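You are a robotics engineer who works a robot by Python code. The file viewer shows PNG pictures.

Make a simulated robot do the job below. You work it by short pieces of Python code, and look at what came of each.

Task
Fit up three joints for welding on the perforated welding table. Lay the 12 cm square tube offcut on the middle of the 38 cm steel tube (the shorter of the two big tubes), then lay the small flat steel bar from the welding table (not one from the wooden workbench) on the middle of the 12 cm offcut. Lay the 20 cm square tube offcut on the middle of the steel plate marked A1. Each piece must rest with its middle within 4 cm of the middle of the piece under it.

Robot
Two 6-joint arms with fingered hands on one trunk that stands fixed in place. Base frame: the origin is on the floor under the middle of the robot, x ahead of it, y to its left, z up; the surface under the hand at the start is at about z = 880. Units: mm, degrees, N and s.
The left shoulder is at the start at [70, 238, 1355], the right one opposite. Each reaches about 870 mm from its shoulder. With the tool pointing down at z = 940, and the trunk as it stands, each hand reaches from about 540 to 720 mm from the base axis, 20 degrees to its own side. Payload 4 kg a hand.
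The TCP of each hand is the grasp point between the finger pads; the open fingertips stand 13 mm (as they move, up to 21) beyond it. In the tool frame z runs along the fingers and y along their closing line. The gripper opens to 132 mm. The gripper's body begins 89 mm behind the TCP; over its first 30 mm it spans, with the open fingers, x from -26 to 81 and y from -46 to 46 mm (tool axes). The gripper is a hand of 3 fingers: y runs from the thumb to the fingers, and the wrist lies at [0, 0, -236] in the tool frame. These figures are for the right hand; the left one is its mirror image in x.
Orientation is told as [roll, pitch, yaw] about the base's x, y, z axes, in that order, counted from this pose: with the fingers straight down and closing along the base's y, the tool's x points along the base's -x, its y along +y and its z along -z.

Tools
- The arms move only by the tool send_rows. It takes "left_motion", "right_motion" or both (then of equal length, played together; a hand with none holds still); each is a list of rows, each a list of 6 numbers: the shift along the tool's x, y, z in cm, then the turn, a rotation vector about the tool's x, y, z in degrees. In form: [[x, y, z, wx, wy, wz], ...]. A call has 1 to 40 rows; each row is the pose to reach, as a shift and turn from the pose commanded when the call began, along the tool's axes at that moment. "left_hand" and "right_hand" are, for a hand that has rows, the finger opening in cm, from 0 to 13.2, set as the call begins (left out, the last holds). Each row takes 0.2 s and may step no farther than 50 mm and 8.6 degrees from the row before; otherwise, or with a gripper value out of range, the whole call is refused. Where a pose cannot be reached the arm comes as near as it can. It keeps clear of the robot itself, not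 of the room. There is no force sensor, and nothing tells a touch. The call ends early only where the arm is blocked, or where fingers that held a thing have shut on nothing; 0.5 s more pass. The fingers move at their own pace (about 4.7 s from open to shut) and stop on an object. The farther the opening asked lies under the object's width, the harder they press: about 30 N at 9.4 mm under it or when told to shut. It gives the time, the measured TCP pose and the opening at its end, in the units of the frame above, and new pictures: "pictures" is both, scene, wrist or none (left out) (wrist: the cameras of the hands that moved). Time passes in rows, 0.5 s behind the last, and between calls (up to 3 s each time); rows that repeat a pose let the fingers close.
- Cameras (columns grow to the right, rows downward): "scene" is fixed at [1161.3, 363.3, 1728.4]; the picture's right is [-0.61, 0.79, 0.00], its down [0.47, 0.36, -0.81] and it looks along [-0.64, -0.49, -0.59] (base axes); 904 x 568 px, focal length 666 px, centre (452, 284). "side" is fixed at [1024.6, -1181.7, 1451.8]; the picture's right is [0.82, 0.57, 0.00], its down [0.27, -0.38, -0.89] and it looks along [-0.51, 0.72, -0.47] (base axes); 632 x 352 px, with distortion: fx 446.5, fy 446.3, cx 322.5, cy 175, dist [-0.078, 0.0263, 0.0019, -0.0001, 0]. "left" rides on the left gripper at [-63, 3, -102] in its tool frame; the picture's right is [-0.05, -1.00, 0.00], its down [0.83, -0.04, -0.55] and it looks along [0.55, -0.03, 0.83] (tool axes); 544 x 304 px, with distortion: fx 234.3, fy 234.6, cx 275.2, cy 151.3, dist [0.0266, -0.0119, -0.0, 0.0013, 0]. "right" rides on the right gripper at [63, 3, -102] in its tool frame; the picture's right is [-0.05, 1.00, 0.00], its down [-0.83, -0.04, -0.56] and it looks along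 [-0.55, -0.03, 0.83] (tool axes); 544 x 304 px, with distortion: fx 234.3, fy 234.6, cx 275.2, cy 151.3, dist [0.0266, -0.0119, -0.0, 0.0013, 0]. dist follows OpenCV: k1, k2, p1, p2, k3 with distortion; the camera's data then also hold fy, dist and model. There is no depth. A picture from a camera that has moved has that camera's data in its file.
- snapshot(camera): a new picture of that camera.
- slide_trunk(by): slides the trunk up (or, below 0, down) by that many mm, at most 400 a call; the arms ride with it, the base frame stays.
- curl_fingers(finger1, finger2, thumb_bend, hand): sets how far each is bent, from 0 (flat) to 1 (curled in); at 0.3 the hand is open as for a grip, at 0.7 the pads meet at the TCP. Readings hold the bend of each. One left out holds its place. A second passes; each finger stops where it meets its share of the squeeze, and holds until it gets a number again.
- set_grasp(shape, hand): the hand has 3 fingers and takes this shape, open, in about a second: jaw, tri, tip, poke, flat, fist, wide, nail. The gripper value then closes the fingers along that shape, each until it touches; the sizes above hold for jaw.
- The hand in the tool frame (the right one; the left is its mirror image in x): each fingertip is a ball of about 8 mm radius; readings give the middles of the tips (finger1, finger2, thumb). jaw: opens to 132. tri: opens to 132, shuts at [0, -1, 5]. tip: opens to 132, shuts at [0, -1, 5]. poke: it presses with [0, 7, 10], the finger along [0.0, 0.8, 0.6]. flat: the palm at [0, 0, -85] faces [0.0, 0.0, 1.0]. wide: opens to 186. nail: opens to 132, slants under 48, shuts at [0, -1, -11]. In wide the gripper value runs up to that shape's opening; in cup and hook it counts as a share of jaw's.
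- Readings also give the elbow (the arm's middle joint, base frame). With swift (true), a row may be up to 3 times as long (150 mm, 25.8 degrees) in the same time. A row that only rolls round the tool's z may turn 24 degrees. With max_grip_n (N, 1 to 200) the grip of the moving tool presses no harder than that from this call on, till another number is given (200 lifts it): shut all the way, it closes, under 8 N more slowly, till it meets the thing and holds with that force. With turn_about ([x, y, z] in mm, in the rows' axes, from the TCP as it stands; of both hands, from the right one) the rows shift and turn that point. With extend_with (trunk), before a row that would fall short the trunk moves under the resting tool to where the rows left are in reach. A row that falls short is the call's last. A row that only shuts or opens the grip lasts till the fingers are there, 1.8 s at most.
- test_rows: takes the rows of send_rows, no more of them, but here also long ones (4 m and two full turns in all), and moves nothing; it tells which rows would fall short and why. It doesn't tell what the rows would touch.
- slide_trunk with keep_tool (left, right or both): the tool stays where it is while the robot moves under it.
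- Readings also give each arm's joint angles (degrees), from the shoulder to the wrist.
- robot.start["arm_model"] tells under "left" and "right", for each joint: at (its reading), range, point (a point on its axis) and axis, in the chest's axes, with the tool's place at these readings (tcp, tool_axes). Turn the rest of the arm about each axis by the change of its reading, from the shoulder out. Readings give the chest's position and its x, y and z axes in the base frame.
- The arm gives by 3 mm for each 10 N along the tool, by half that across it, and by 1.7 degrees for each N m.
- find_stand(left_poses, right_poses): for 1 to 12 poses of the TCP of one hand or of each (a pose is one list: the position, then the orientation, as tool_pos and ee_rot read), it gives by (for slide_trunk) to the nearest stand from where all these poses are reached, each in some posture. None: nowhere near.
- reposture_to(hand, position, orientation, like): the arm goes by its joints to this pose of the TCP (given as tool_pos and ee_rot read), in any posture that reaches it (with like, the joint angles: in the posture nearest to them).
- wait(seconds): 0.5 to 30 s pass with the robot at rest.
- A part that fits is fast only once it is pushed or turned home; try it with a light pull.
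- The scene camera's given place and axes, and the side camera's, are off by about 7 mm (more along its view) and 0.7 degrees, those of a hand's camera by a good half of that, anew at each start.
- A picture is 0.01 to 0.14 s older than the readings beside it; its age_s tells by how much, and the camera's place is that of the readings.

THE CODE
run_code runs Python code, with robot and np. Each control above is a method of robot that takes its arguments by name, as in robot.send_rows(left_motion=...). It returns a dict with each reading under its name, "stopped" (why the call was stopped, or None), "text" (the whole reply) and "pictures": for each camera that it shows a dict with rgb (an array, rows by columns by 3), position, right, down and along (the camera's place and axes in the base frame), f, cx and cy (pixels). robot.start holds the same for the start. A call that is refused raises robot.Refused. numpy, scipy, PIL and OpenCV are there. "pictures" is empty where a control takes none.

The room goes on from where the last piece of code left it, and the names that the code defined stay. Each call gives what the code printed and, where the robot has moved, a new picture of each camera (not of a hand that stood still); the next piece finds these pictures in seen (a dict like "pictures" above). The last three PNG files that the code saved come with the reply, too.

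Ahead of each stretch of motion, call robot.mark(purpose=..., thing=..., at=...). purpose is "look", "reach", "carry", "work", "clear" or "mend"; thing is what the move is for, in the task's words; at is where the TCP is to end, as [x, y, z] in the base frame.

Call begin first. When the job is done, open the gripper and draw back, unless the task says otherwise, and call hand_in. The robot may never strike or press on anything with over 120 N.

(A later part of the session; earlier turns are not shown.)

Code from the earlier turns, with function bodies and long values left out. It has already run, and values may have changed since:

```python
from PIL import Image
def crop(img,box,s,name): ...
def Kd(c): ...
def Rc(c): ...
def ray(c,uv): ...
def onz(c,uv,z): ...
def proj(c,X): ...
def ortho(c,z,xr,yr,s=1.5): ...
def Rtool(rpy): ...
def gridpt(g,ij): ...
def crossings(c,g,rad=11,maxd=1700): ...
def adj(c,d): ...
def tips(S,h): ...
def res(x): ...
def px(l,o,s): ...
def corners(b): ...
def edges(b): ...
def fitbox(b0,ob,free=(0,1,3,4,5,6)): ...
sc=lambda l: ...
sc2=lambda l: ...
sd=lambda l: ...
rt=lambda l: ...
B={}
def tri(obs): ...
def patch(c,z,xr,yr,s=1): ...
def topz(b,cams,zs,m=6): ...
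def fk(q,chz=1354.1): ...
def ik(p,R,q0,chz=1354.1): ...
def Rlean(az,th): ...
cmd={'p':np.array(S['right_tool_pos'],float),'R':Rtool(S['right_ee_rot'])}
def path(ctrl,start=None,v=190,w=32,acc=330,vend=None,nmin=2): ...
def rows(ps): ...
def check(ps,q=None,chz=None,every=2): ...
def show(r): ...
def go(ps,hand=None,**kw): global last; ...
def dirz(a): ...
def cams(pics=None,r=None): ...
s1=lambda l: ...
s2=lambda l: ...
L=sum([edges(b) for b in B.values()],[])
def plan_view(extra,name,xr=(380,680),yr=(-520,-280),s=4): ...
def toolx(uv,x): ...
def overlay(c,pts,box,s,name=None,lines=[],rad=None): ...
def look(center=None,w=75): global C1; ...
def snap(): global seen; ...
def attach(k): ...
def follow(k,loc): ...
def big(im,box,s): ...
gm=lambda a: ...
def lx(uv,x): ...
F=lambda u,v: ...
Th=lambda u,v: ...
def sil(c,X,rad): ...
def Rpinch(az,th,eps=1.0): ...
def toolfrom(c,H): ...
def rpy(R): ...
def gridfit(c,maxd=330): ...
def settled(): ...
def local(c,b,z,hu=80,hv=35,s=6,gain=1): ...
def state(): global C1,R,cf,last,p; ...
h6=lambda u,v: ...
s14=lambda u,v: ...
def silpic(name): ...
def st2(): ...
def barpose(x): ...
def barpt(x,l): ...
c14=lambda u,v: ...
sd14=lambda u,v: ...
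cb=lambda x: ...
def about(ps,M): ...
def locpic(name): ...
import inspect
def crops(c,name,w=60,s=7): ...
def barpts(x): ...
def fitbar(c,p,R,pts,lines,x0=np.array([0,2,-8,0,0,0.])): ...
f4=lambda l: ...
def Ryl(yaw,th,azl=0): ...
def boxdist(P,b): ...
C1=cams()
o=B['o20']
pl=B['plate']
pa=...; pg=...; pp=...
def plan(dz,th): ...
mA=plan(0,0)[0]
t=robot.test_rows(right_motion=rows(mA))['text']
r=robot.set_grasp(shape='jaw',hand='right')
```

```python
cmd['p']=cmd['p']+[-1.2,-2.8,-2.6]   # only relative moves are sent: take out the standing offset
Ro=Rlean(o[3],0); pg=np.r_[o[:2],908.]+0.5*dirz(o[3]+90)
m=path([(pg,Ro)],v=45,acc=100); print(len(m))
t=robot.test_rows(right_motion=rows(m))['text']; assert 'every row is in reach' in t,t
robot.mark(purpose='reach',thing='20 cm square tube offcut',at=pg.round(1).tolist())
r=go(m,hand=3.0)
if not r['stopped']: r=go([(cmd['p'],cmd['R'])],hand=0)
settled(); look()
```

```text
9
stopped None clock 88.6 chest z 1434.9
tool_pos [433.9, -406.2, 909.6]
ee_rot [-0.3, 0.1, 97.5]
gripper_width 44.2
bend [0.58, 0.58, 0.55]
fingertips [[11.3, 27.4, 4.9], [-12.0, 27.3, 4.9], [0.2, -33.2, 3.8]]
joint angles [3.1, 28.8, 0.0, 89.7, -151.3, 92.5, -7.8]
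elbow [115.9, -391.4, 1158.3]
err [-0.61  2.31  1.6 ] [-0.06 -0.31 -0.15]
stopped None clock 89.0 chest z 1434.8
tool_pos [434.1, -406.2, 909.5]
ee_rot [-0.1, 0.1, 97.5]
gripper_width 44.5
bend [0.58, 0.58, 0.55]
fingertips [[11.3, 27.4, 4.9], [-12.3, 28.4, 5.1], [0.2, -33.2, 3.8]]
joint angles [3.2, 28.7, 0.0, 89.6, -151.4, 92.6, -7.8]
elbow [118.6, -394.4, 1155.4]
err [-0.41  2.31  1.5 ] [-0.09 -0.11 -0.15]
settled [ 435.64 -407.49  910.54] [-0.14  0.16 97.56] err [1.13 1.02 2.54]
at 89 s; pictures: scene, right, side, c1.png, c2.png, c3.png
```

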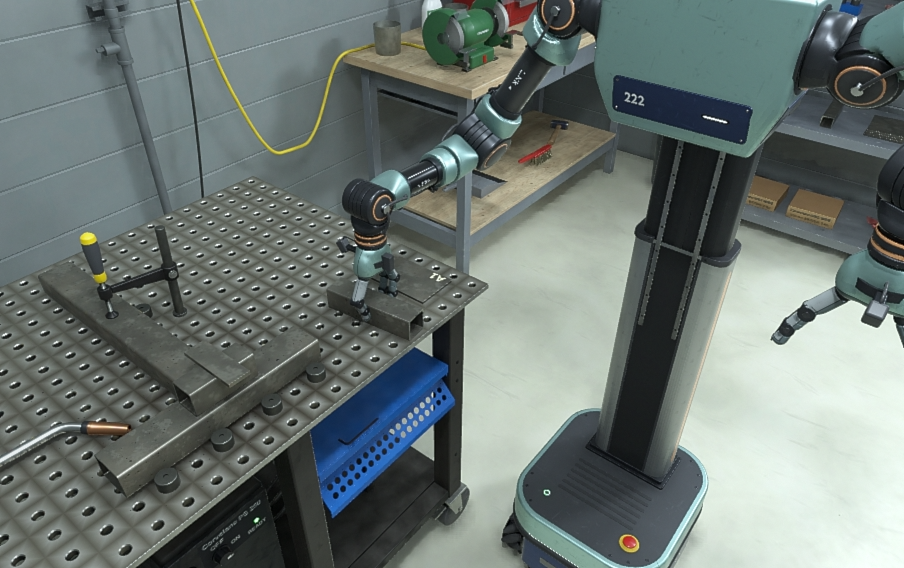

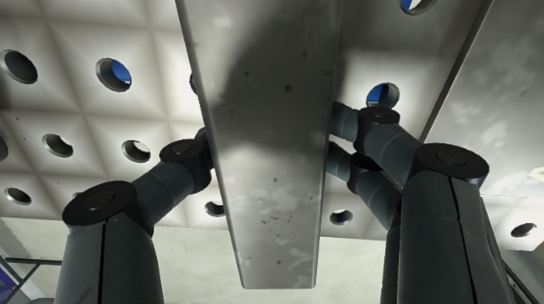

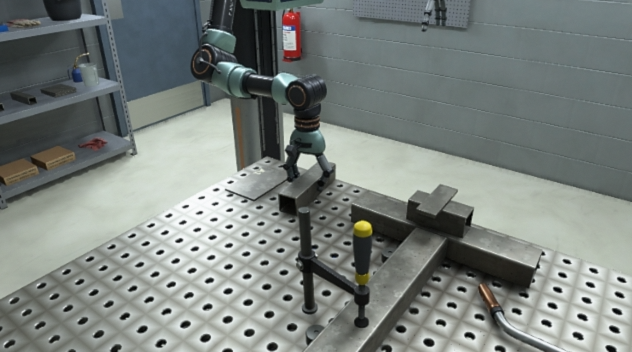

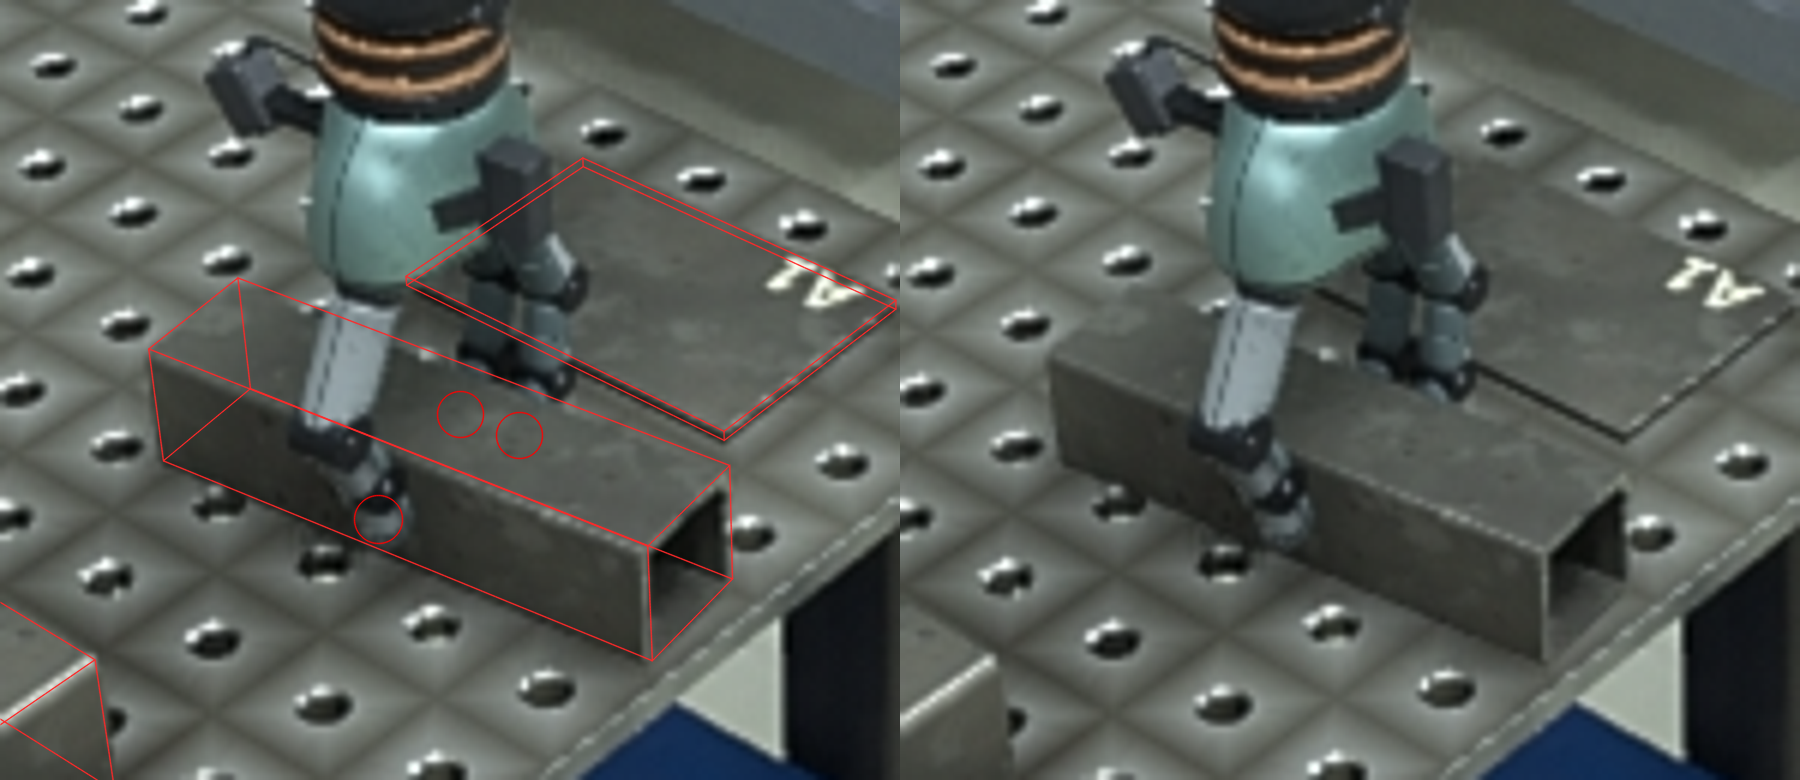

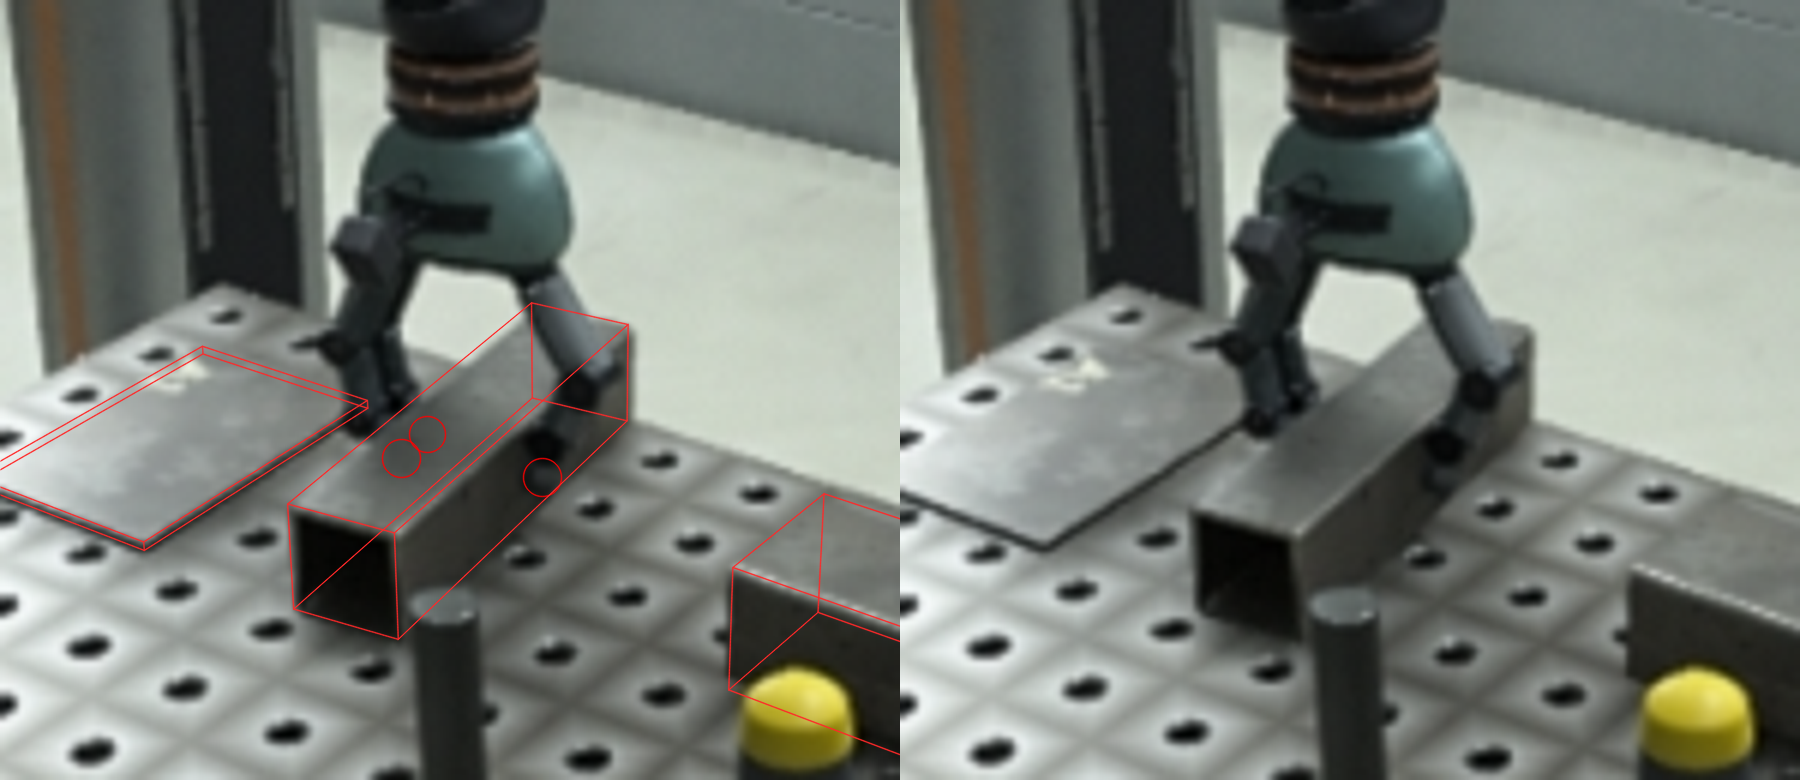

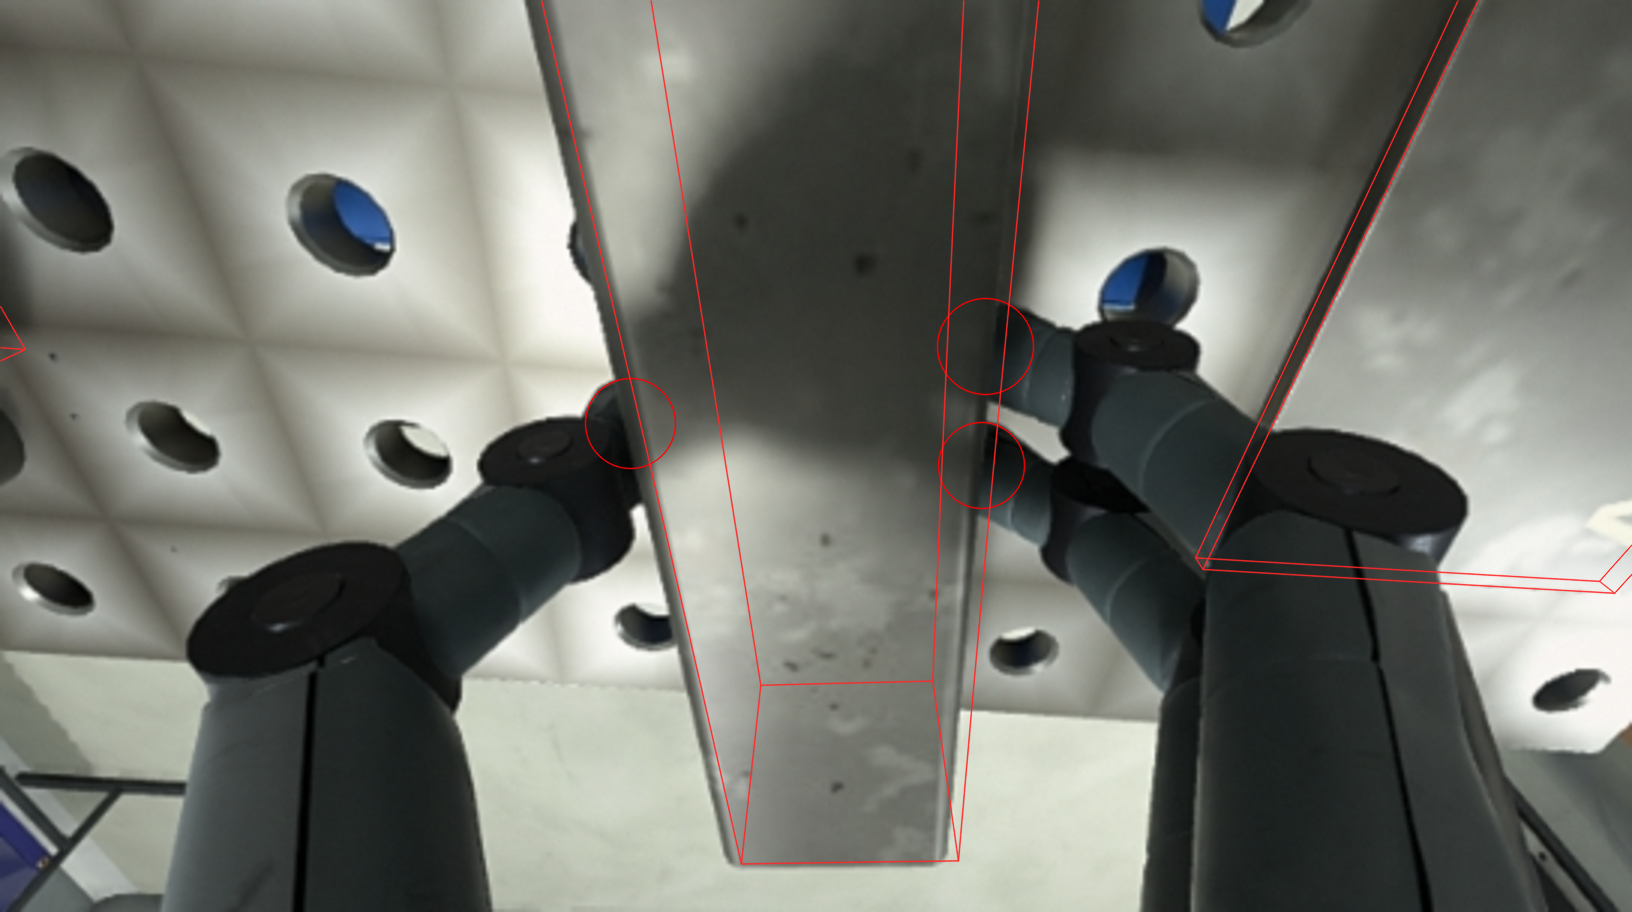

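```python
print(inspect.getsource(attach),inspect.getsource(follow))
B['o20'][:2]+=(-2.0*dirz(o[3]+90))[:2]
loc=attach('o20'); imo=seen['right']['rgb'].copy()
Rp=Rlean(pl[3],0); pp=np.r_[pl[:2],pg[2]+6.0]+2.5*dirz(pl[3]+90)
m=path([(pg+[0,0,22],Ro),(pg+[-14,-3,42],Rlean(o[3]-0.7,0))],v=60,acc=110); print(len(m))
robot.mark(purpose='carry',thing='20 cm square tube offcut',at=pp.round(1).tolist())
r=go(m); settled(); follow('o20',loc); look(w=90)
```

```text
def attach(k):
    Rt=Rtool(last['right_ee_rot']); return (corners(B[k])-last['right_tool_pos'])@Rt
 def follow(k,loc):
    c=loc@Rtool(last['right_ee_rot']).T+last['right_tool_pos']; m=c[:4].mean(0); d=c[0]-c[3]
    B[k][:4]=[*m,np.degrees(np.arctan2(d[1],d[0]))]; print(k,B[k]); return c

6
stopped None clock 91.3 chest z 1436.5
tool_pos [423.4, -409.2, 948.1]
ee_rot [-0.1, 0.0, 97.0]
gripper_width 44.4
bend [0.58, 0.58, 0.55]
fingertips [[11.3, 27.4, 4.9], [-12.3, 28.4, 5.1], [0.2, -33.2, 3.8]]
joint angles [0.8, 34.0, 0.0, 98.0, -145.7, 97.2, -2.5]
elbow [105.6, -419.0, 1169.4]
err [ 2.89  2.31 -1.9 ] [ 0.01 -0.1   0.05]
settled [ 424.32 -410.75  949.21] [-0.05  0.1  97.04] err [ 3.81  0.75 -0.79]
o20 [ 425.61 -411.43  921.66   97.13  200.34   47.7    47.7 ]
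at 91 s; pictures: scene, right, side, c1.png, c2.png, c3.png
```

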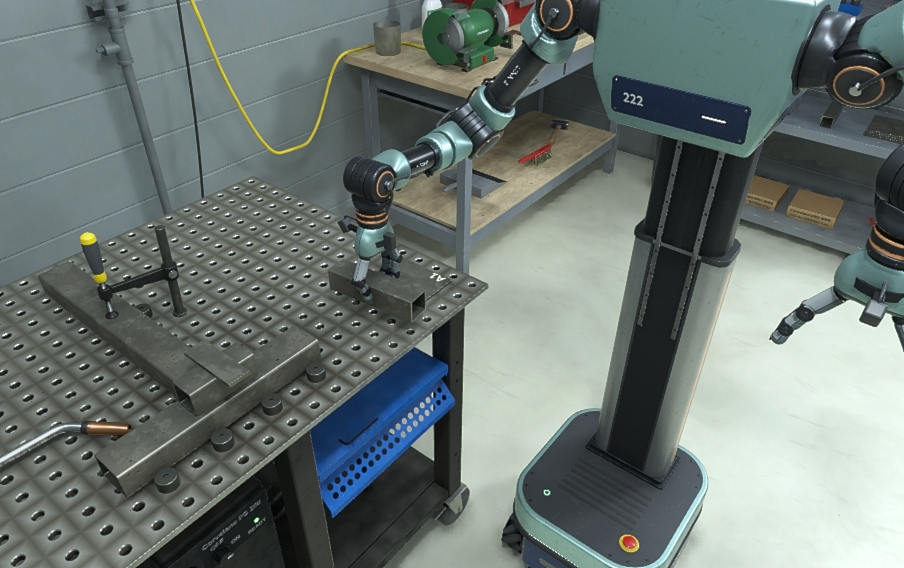

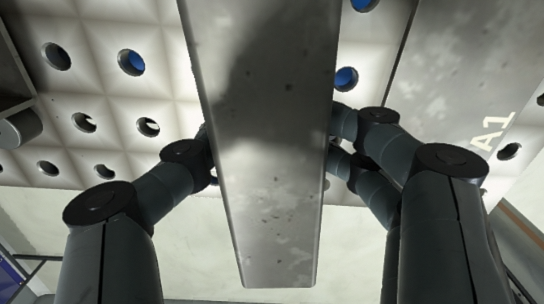

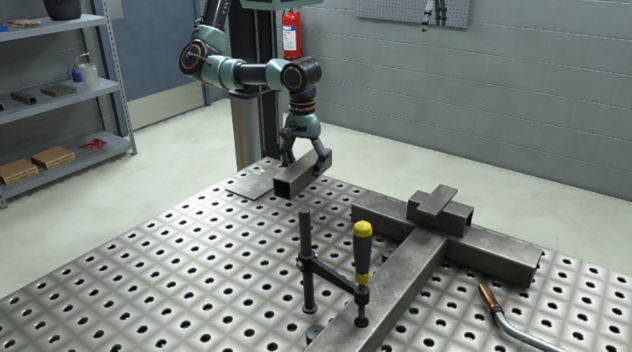

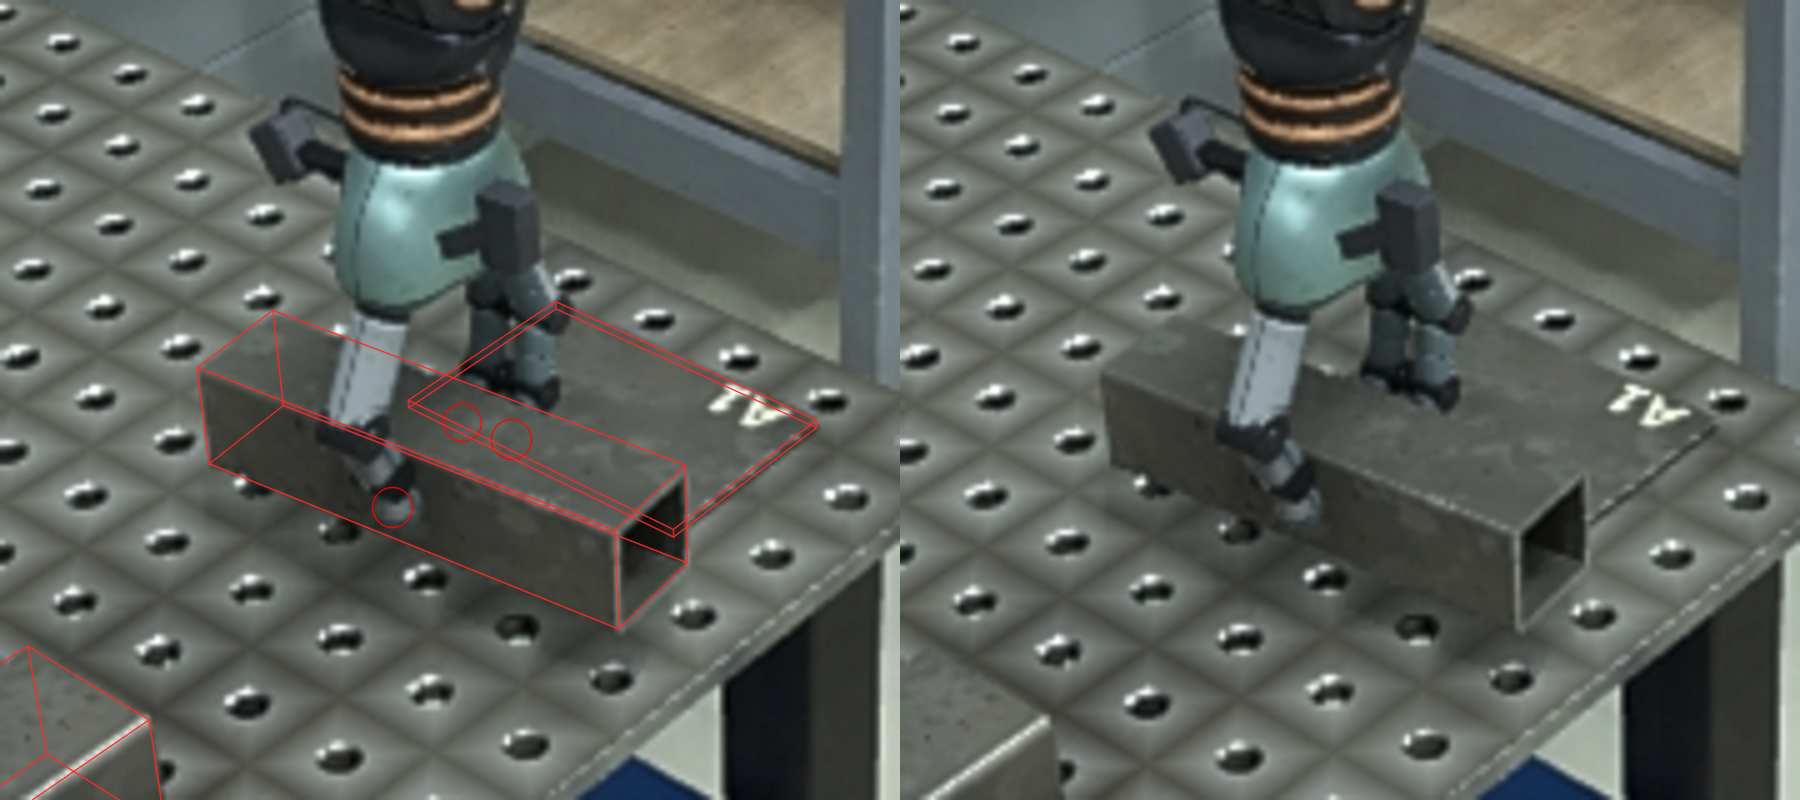

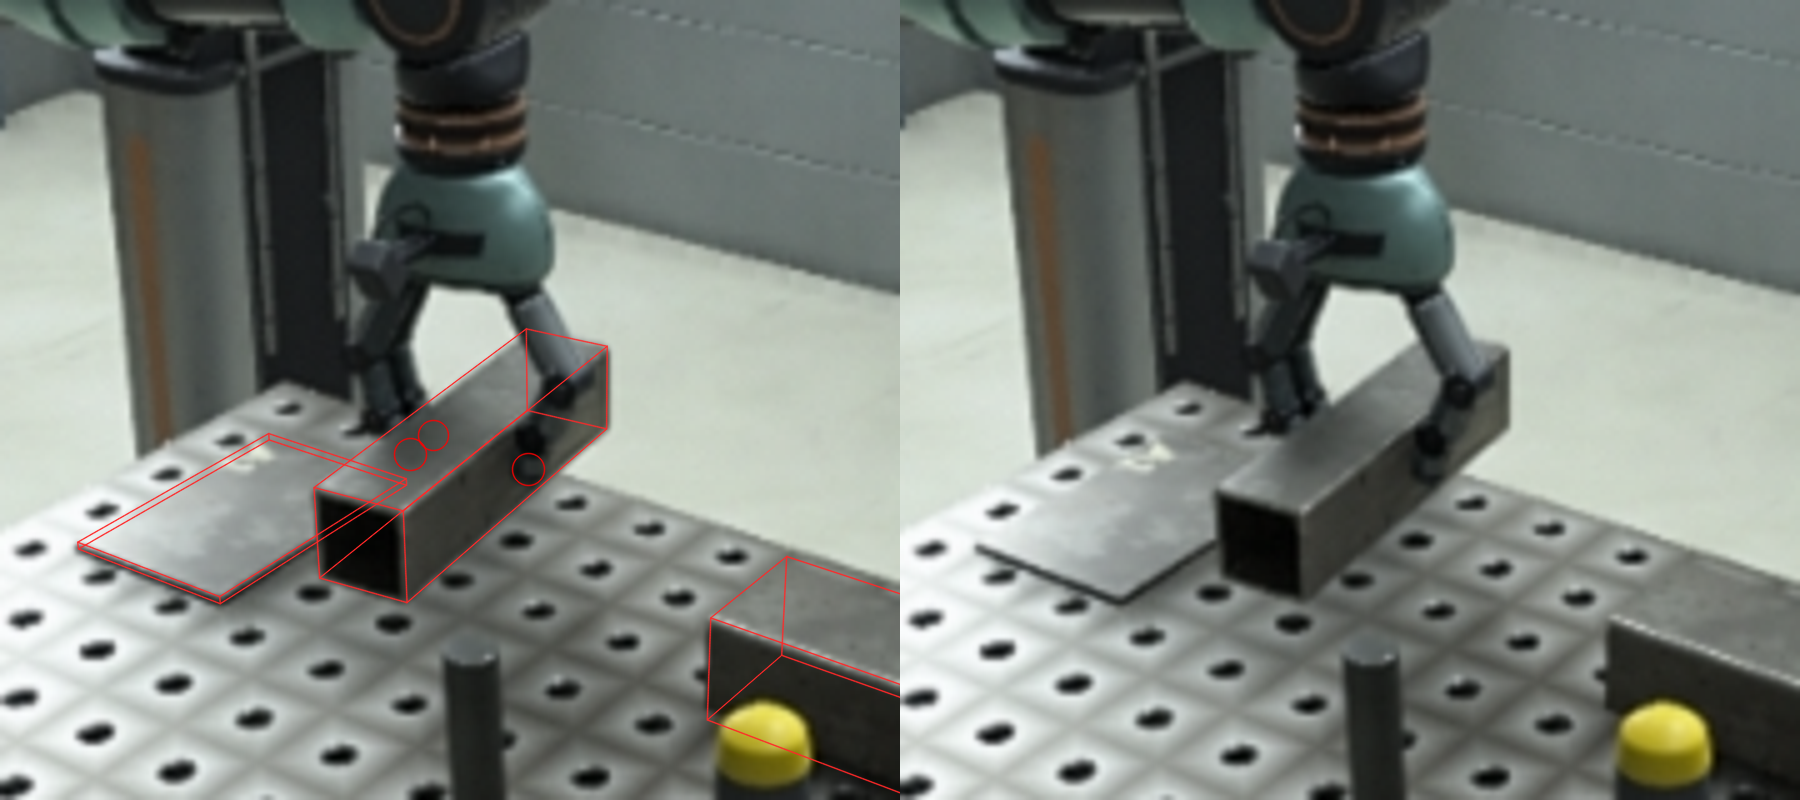

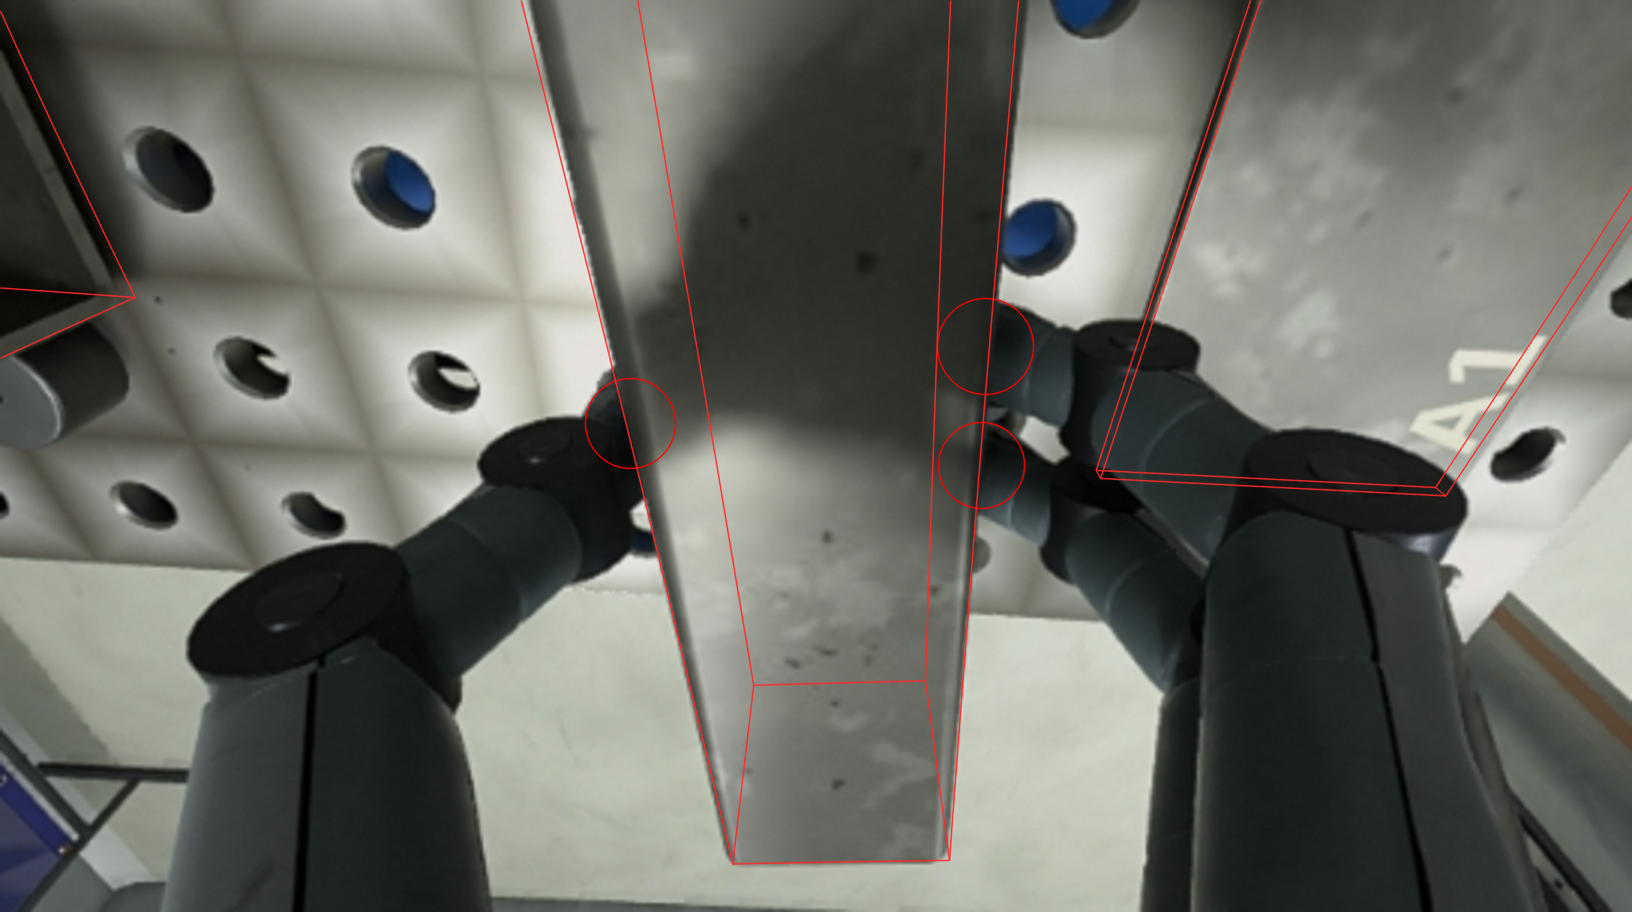

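```python
pp=np.r_[pl[:2],pg[2]+5.0]+2.5*dirz(pl[3]+90)+[-1.5,0,0]
m=path([(pp+[8,2,40],Rp),(pp+[0,0,24],Rp),(pp+[0,0,14],Rp),(pp,Rp)],v=110,acc=160,vend=45); print(len(m))
t=robot.test_rows(right_motion=rows(m))['text']; assert 'every row is in reach' in t,t
robot.mark(purpose='carry',thing='20 cm square tube offcut',at=pp.round(1).tolist())
r=go(m); settled(); follow('o20',loc); look(w=90)
```

```text
15
stopped None clock 94.6 chest z 1436.2
tool_pos [293.3, -435.2, 915.9]
ee_rot [-0.1, 0.0, 91.2]
gripper_width 44.4
bend [0.58, 0.58, 0.55]
fingertips [[11.3, 27.4, 4.9], [-12.3, 28.4, 5.1], [0.2, -33.2, 3.8]]
joint angles [-31.0, 56.8, 0.0, 110.8, -131.1, 71.6, 17.2]
elbow [6.6, -506.2, 1269.6]
err [1.47 2.72 2.9 ] [ 0.   -0.1   0.23]
settled [ 293.53 -437.11  914.73] [-0.1   0.08 91.16] err [1.7  0.81 1.73]
o20 [ 294.77 -437.91  887.18   91.25  200.34   47.7    47.7 ]
at 95 s; pictures: scene, right, side, c1.png, c2.png, c3.png
```

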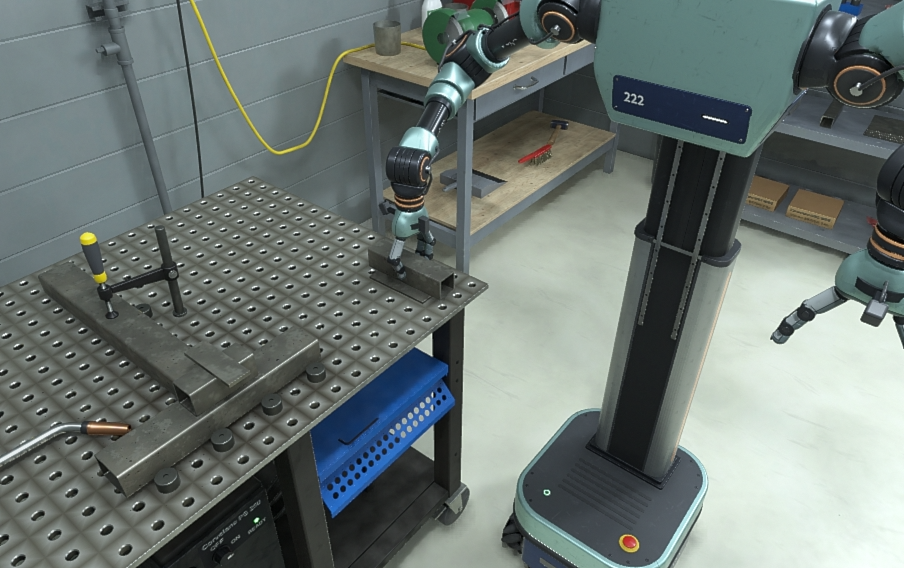

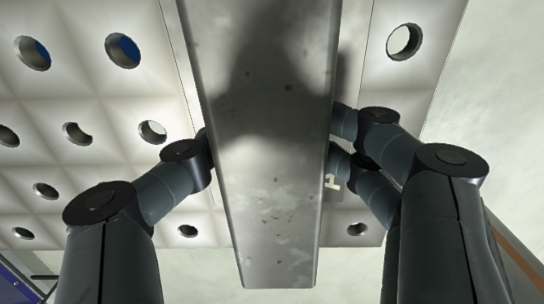

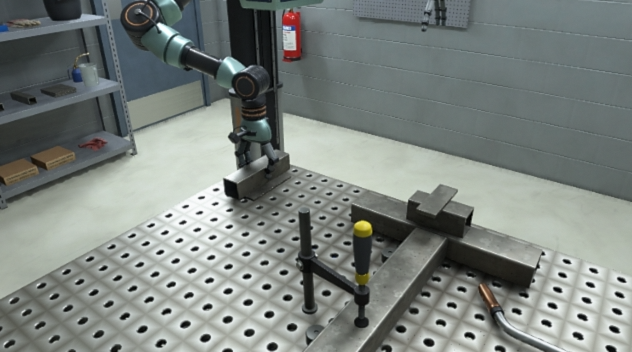

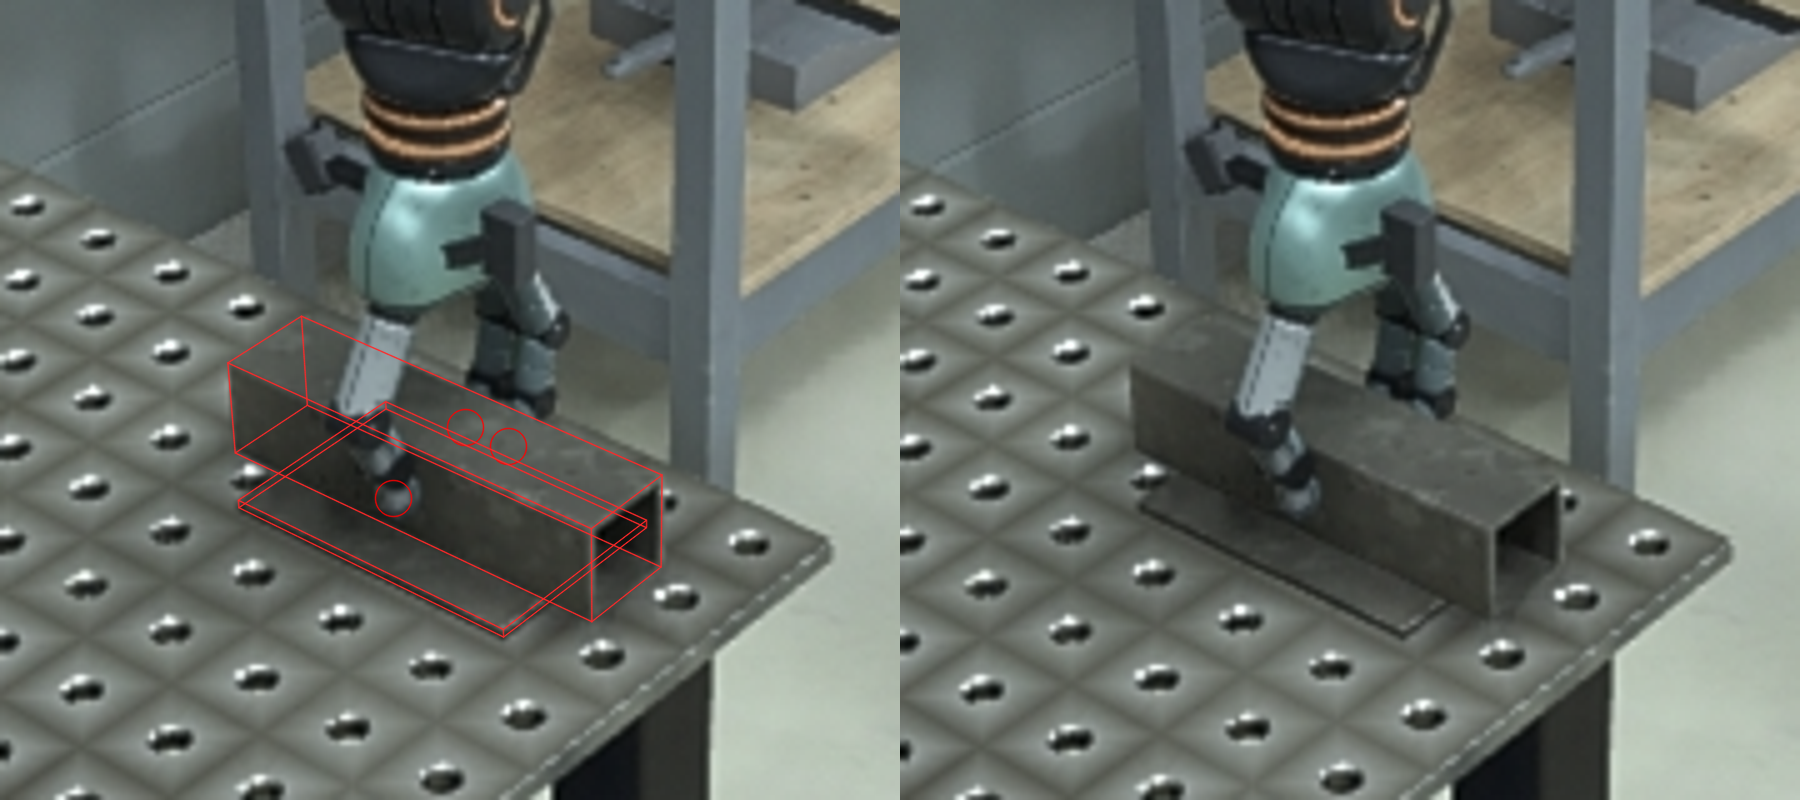

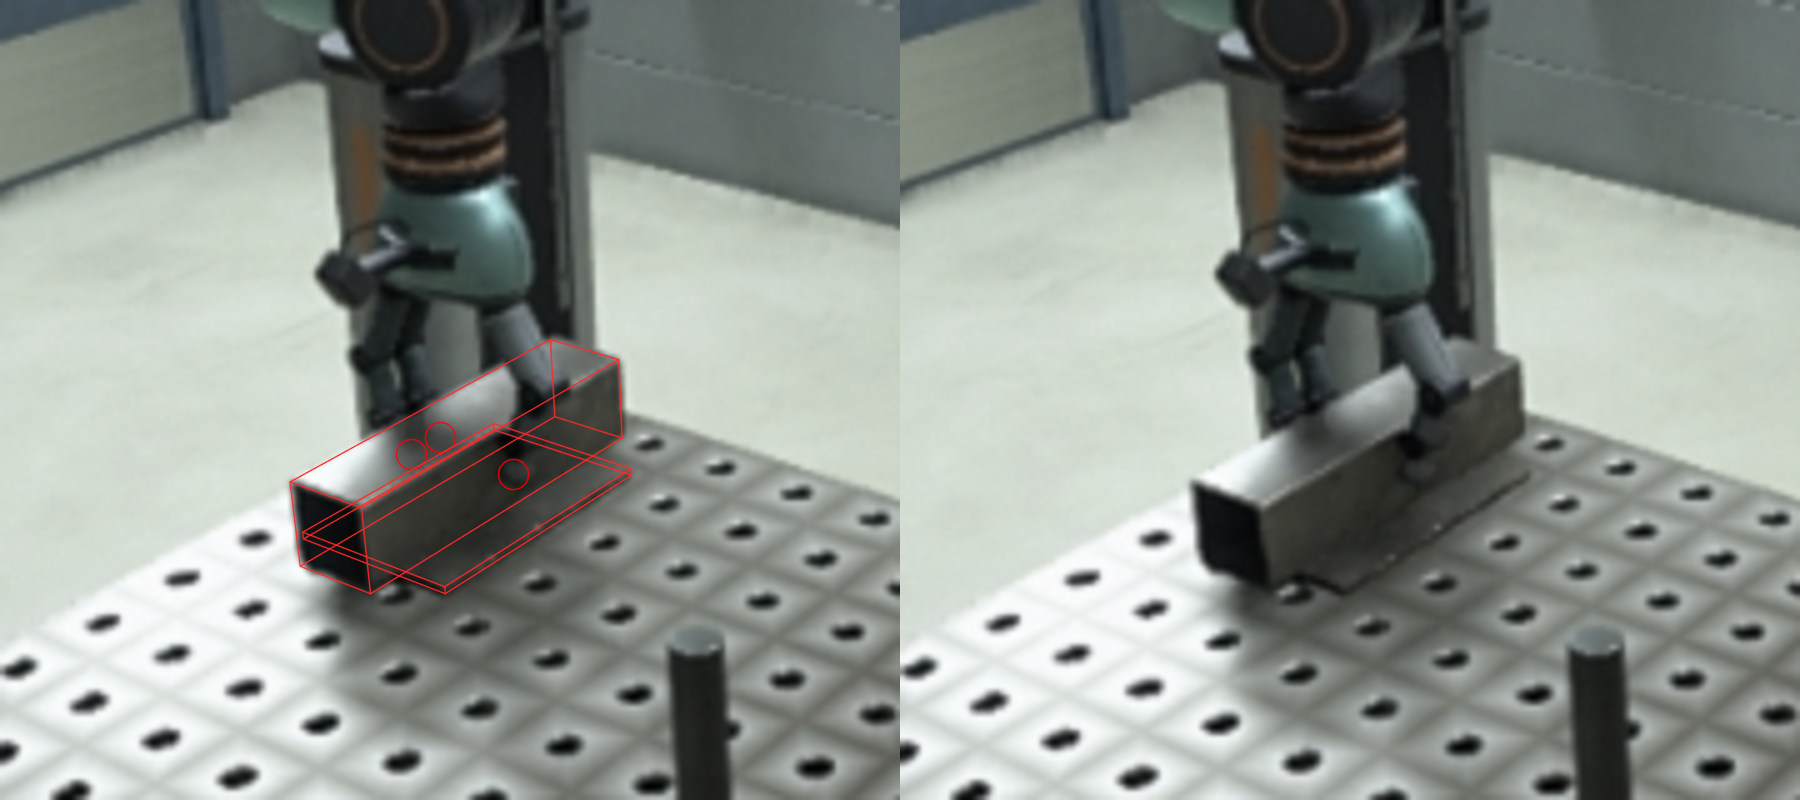

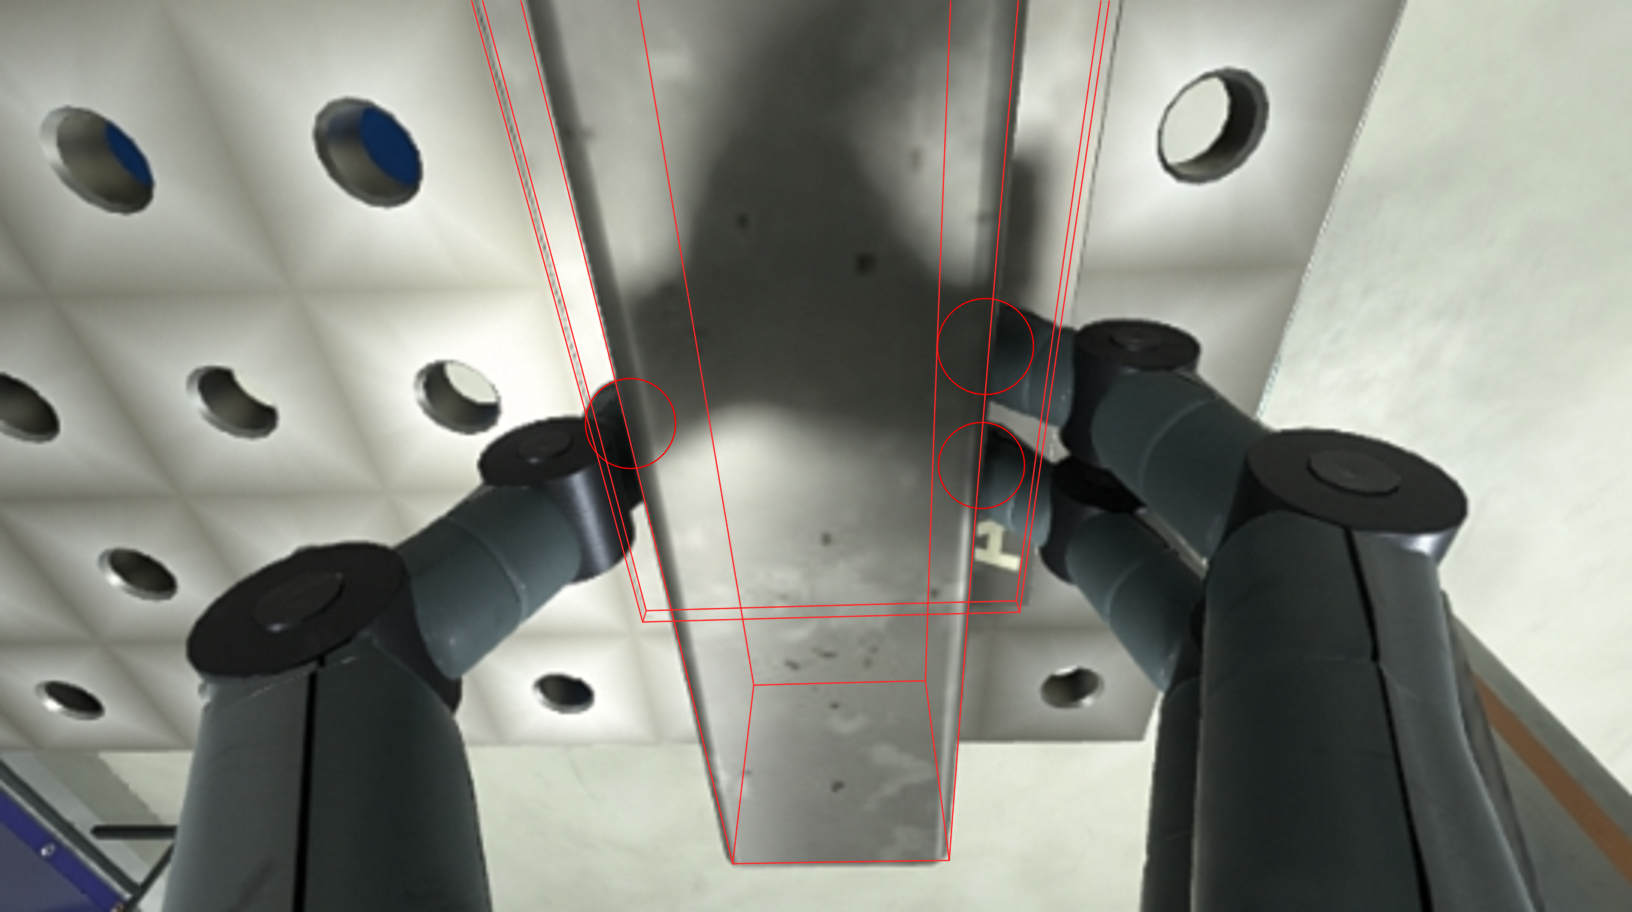

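```python
pe=np.array([410,-350,1060.])
m=path([(pp+[0,4,45],Rp),(pp+[4,16,85],Rp),(pe,Ryl(91,6))],v=150,acc=250); check(m)
t=robot.test_rows(right_motion=rows(m))['text']; assert 'every row is in reach' in t,t
robot.mark(purpose='clear',thing='20 cm square tube offcut',at=pe.tolist())
r=go([(cmd['p'],cmd['R'])],hand=6.2)
if not r['stopped'] and r['right_gripper_width']>54:
    r=go(m,hand=11.0)
settled(); C1=cams()
L=sum([edges(b) for b in B.values()],[])
for n,c_,w in(('c1.png',np.array([787,-428,950.]),130),('c2.png',np.array([296,-438,905.]),65)):
    rowsI=[]
    for k in('scene','side'):
        u,v=proj(C1[k],c_)[0].astype(int).tolist(); box=(u-w,v-int(w*.7),u+w,v+int(w*.7)); s=780//(2*w)
        rowsI.append(np.hstack([overlay(C1[k],[],box,s,None,L),overlay(C1[k],[],box,s)]))
    Image.fromarray(np.vstack(rowsI)).save(n)
Image.fromarray(np.vstack([robot.start['pictures']['scene']['rgb'],seen['scene']['rgb']])).save('c3.png')
for a,b in(('o12','t38'),('bar','o12'),('o20','plate')): print(a,b,np.linalg.norm(B[a][:2]-B[b][:2]).round(1))
```

```text
0 [ 292. -437.  919.] [ -31.   58.    0.  111. -130.   71.   18.] 0.0 elbow [   8. -509. 1276.] R 410.0
2 [ 293. -432.  958.] [ -38.   74.    0.  117. -122.   63.   29.] 0.0 elbow [  41. -546. 1350.] R 382.0
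3 [ 297. -425.  985.] [ -44.   90.    0.  121. -116.   54.   38.] 4.0 elbow [  92. -558. 1416.] R 367.0
4 [ 315. -412. 1002.] [ -37.   86.    0.  123. -116.   61.   37.] 0.0 elbow [  80. -557. 1400.] R 357.0
6 [ 356. -385. 1029.] [ -16.   59.    0.  123. -126.   89.   27.] 0.0 elbow [  53. -512. 1270.] R 354.0
8 [ 395. -360. 1052.] [  -4.   44.    0.  122. -135.  104.   21.] 0.0 elbow [  84. -458. 1203.] R 359.0
10 [ 410. -350. 1060.] [   0.   38.    0.  121. -139.  109.   19.] 0.0 elbow [ 101. -436. 1185.] R 363.0
Traceback (most recent call last):
  File "code74", line 3, in <module>
    t=robot.test_rows(right_motion=rows(m))['text']; assert 'every row is in reach' in t,t
                                                            ^^^^^^^^^^^^^^^^^^^^^^^^^^^^
AssertionError: right hand would fall short: row 4 (row 4: the arm can't take that pose from this posture; short by 9.0 mm and 0.0 degrees; another posture of the arm reaches the last pose; with extend_with the robot looks for a place from which the rows are in reach)
right fingertips at the last pose, as now bent (base frame): [[383.0, -360.0, 1051.0], [383.0, -336.0, 1051.0], [444.0, -347.0, 1059.0]]
at 95 s; pictures: scene, side
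```

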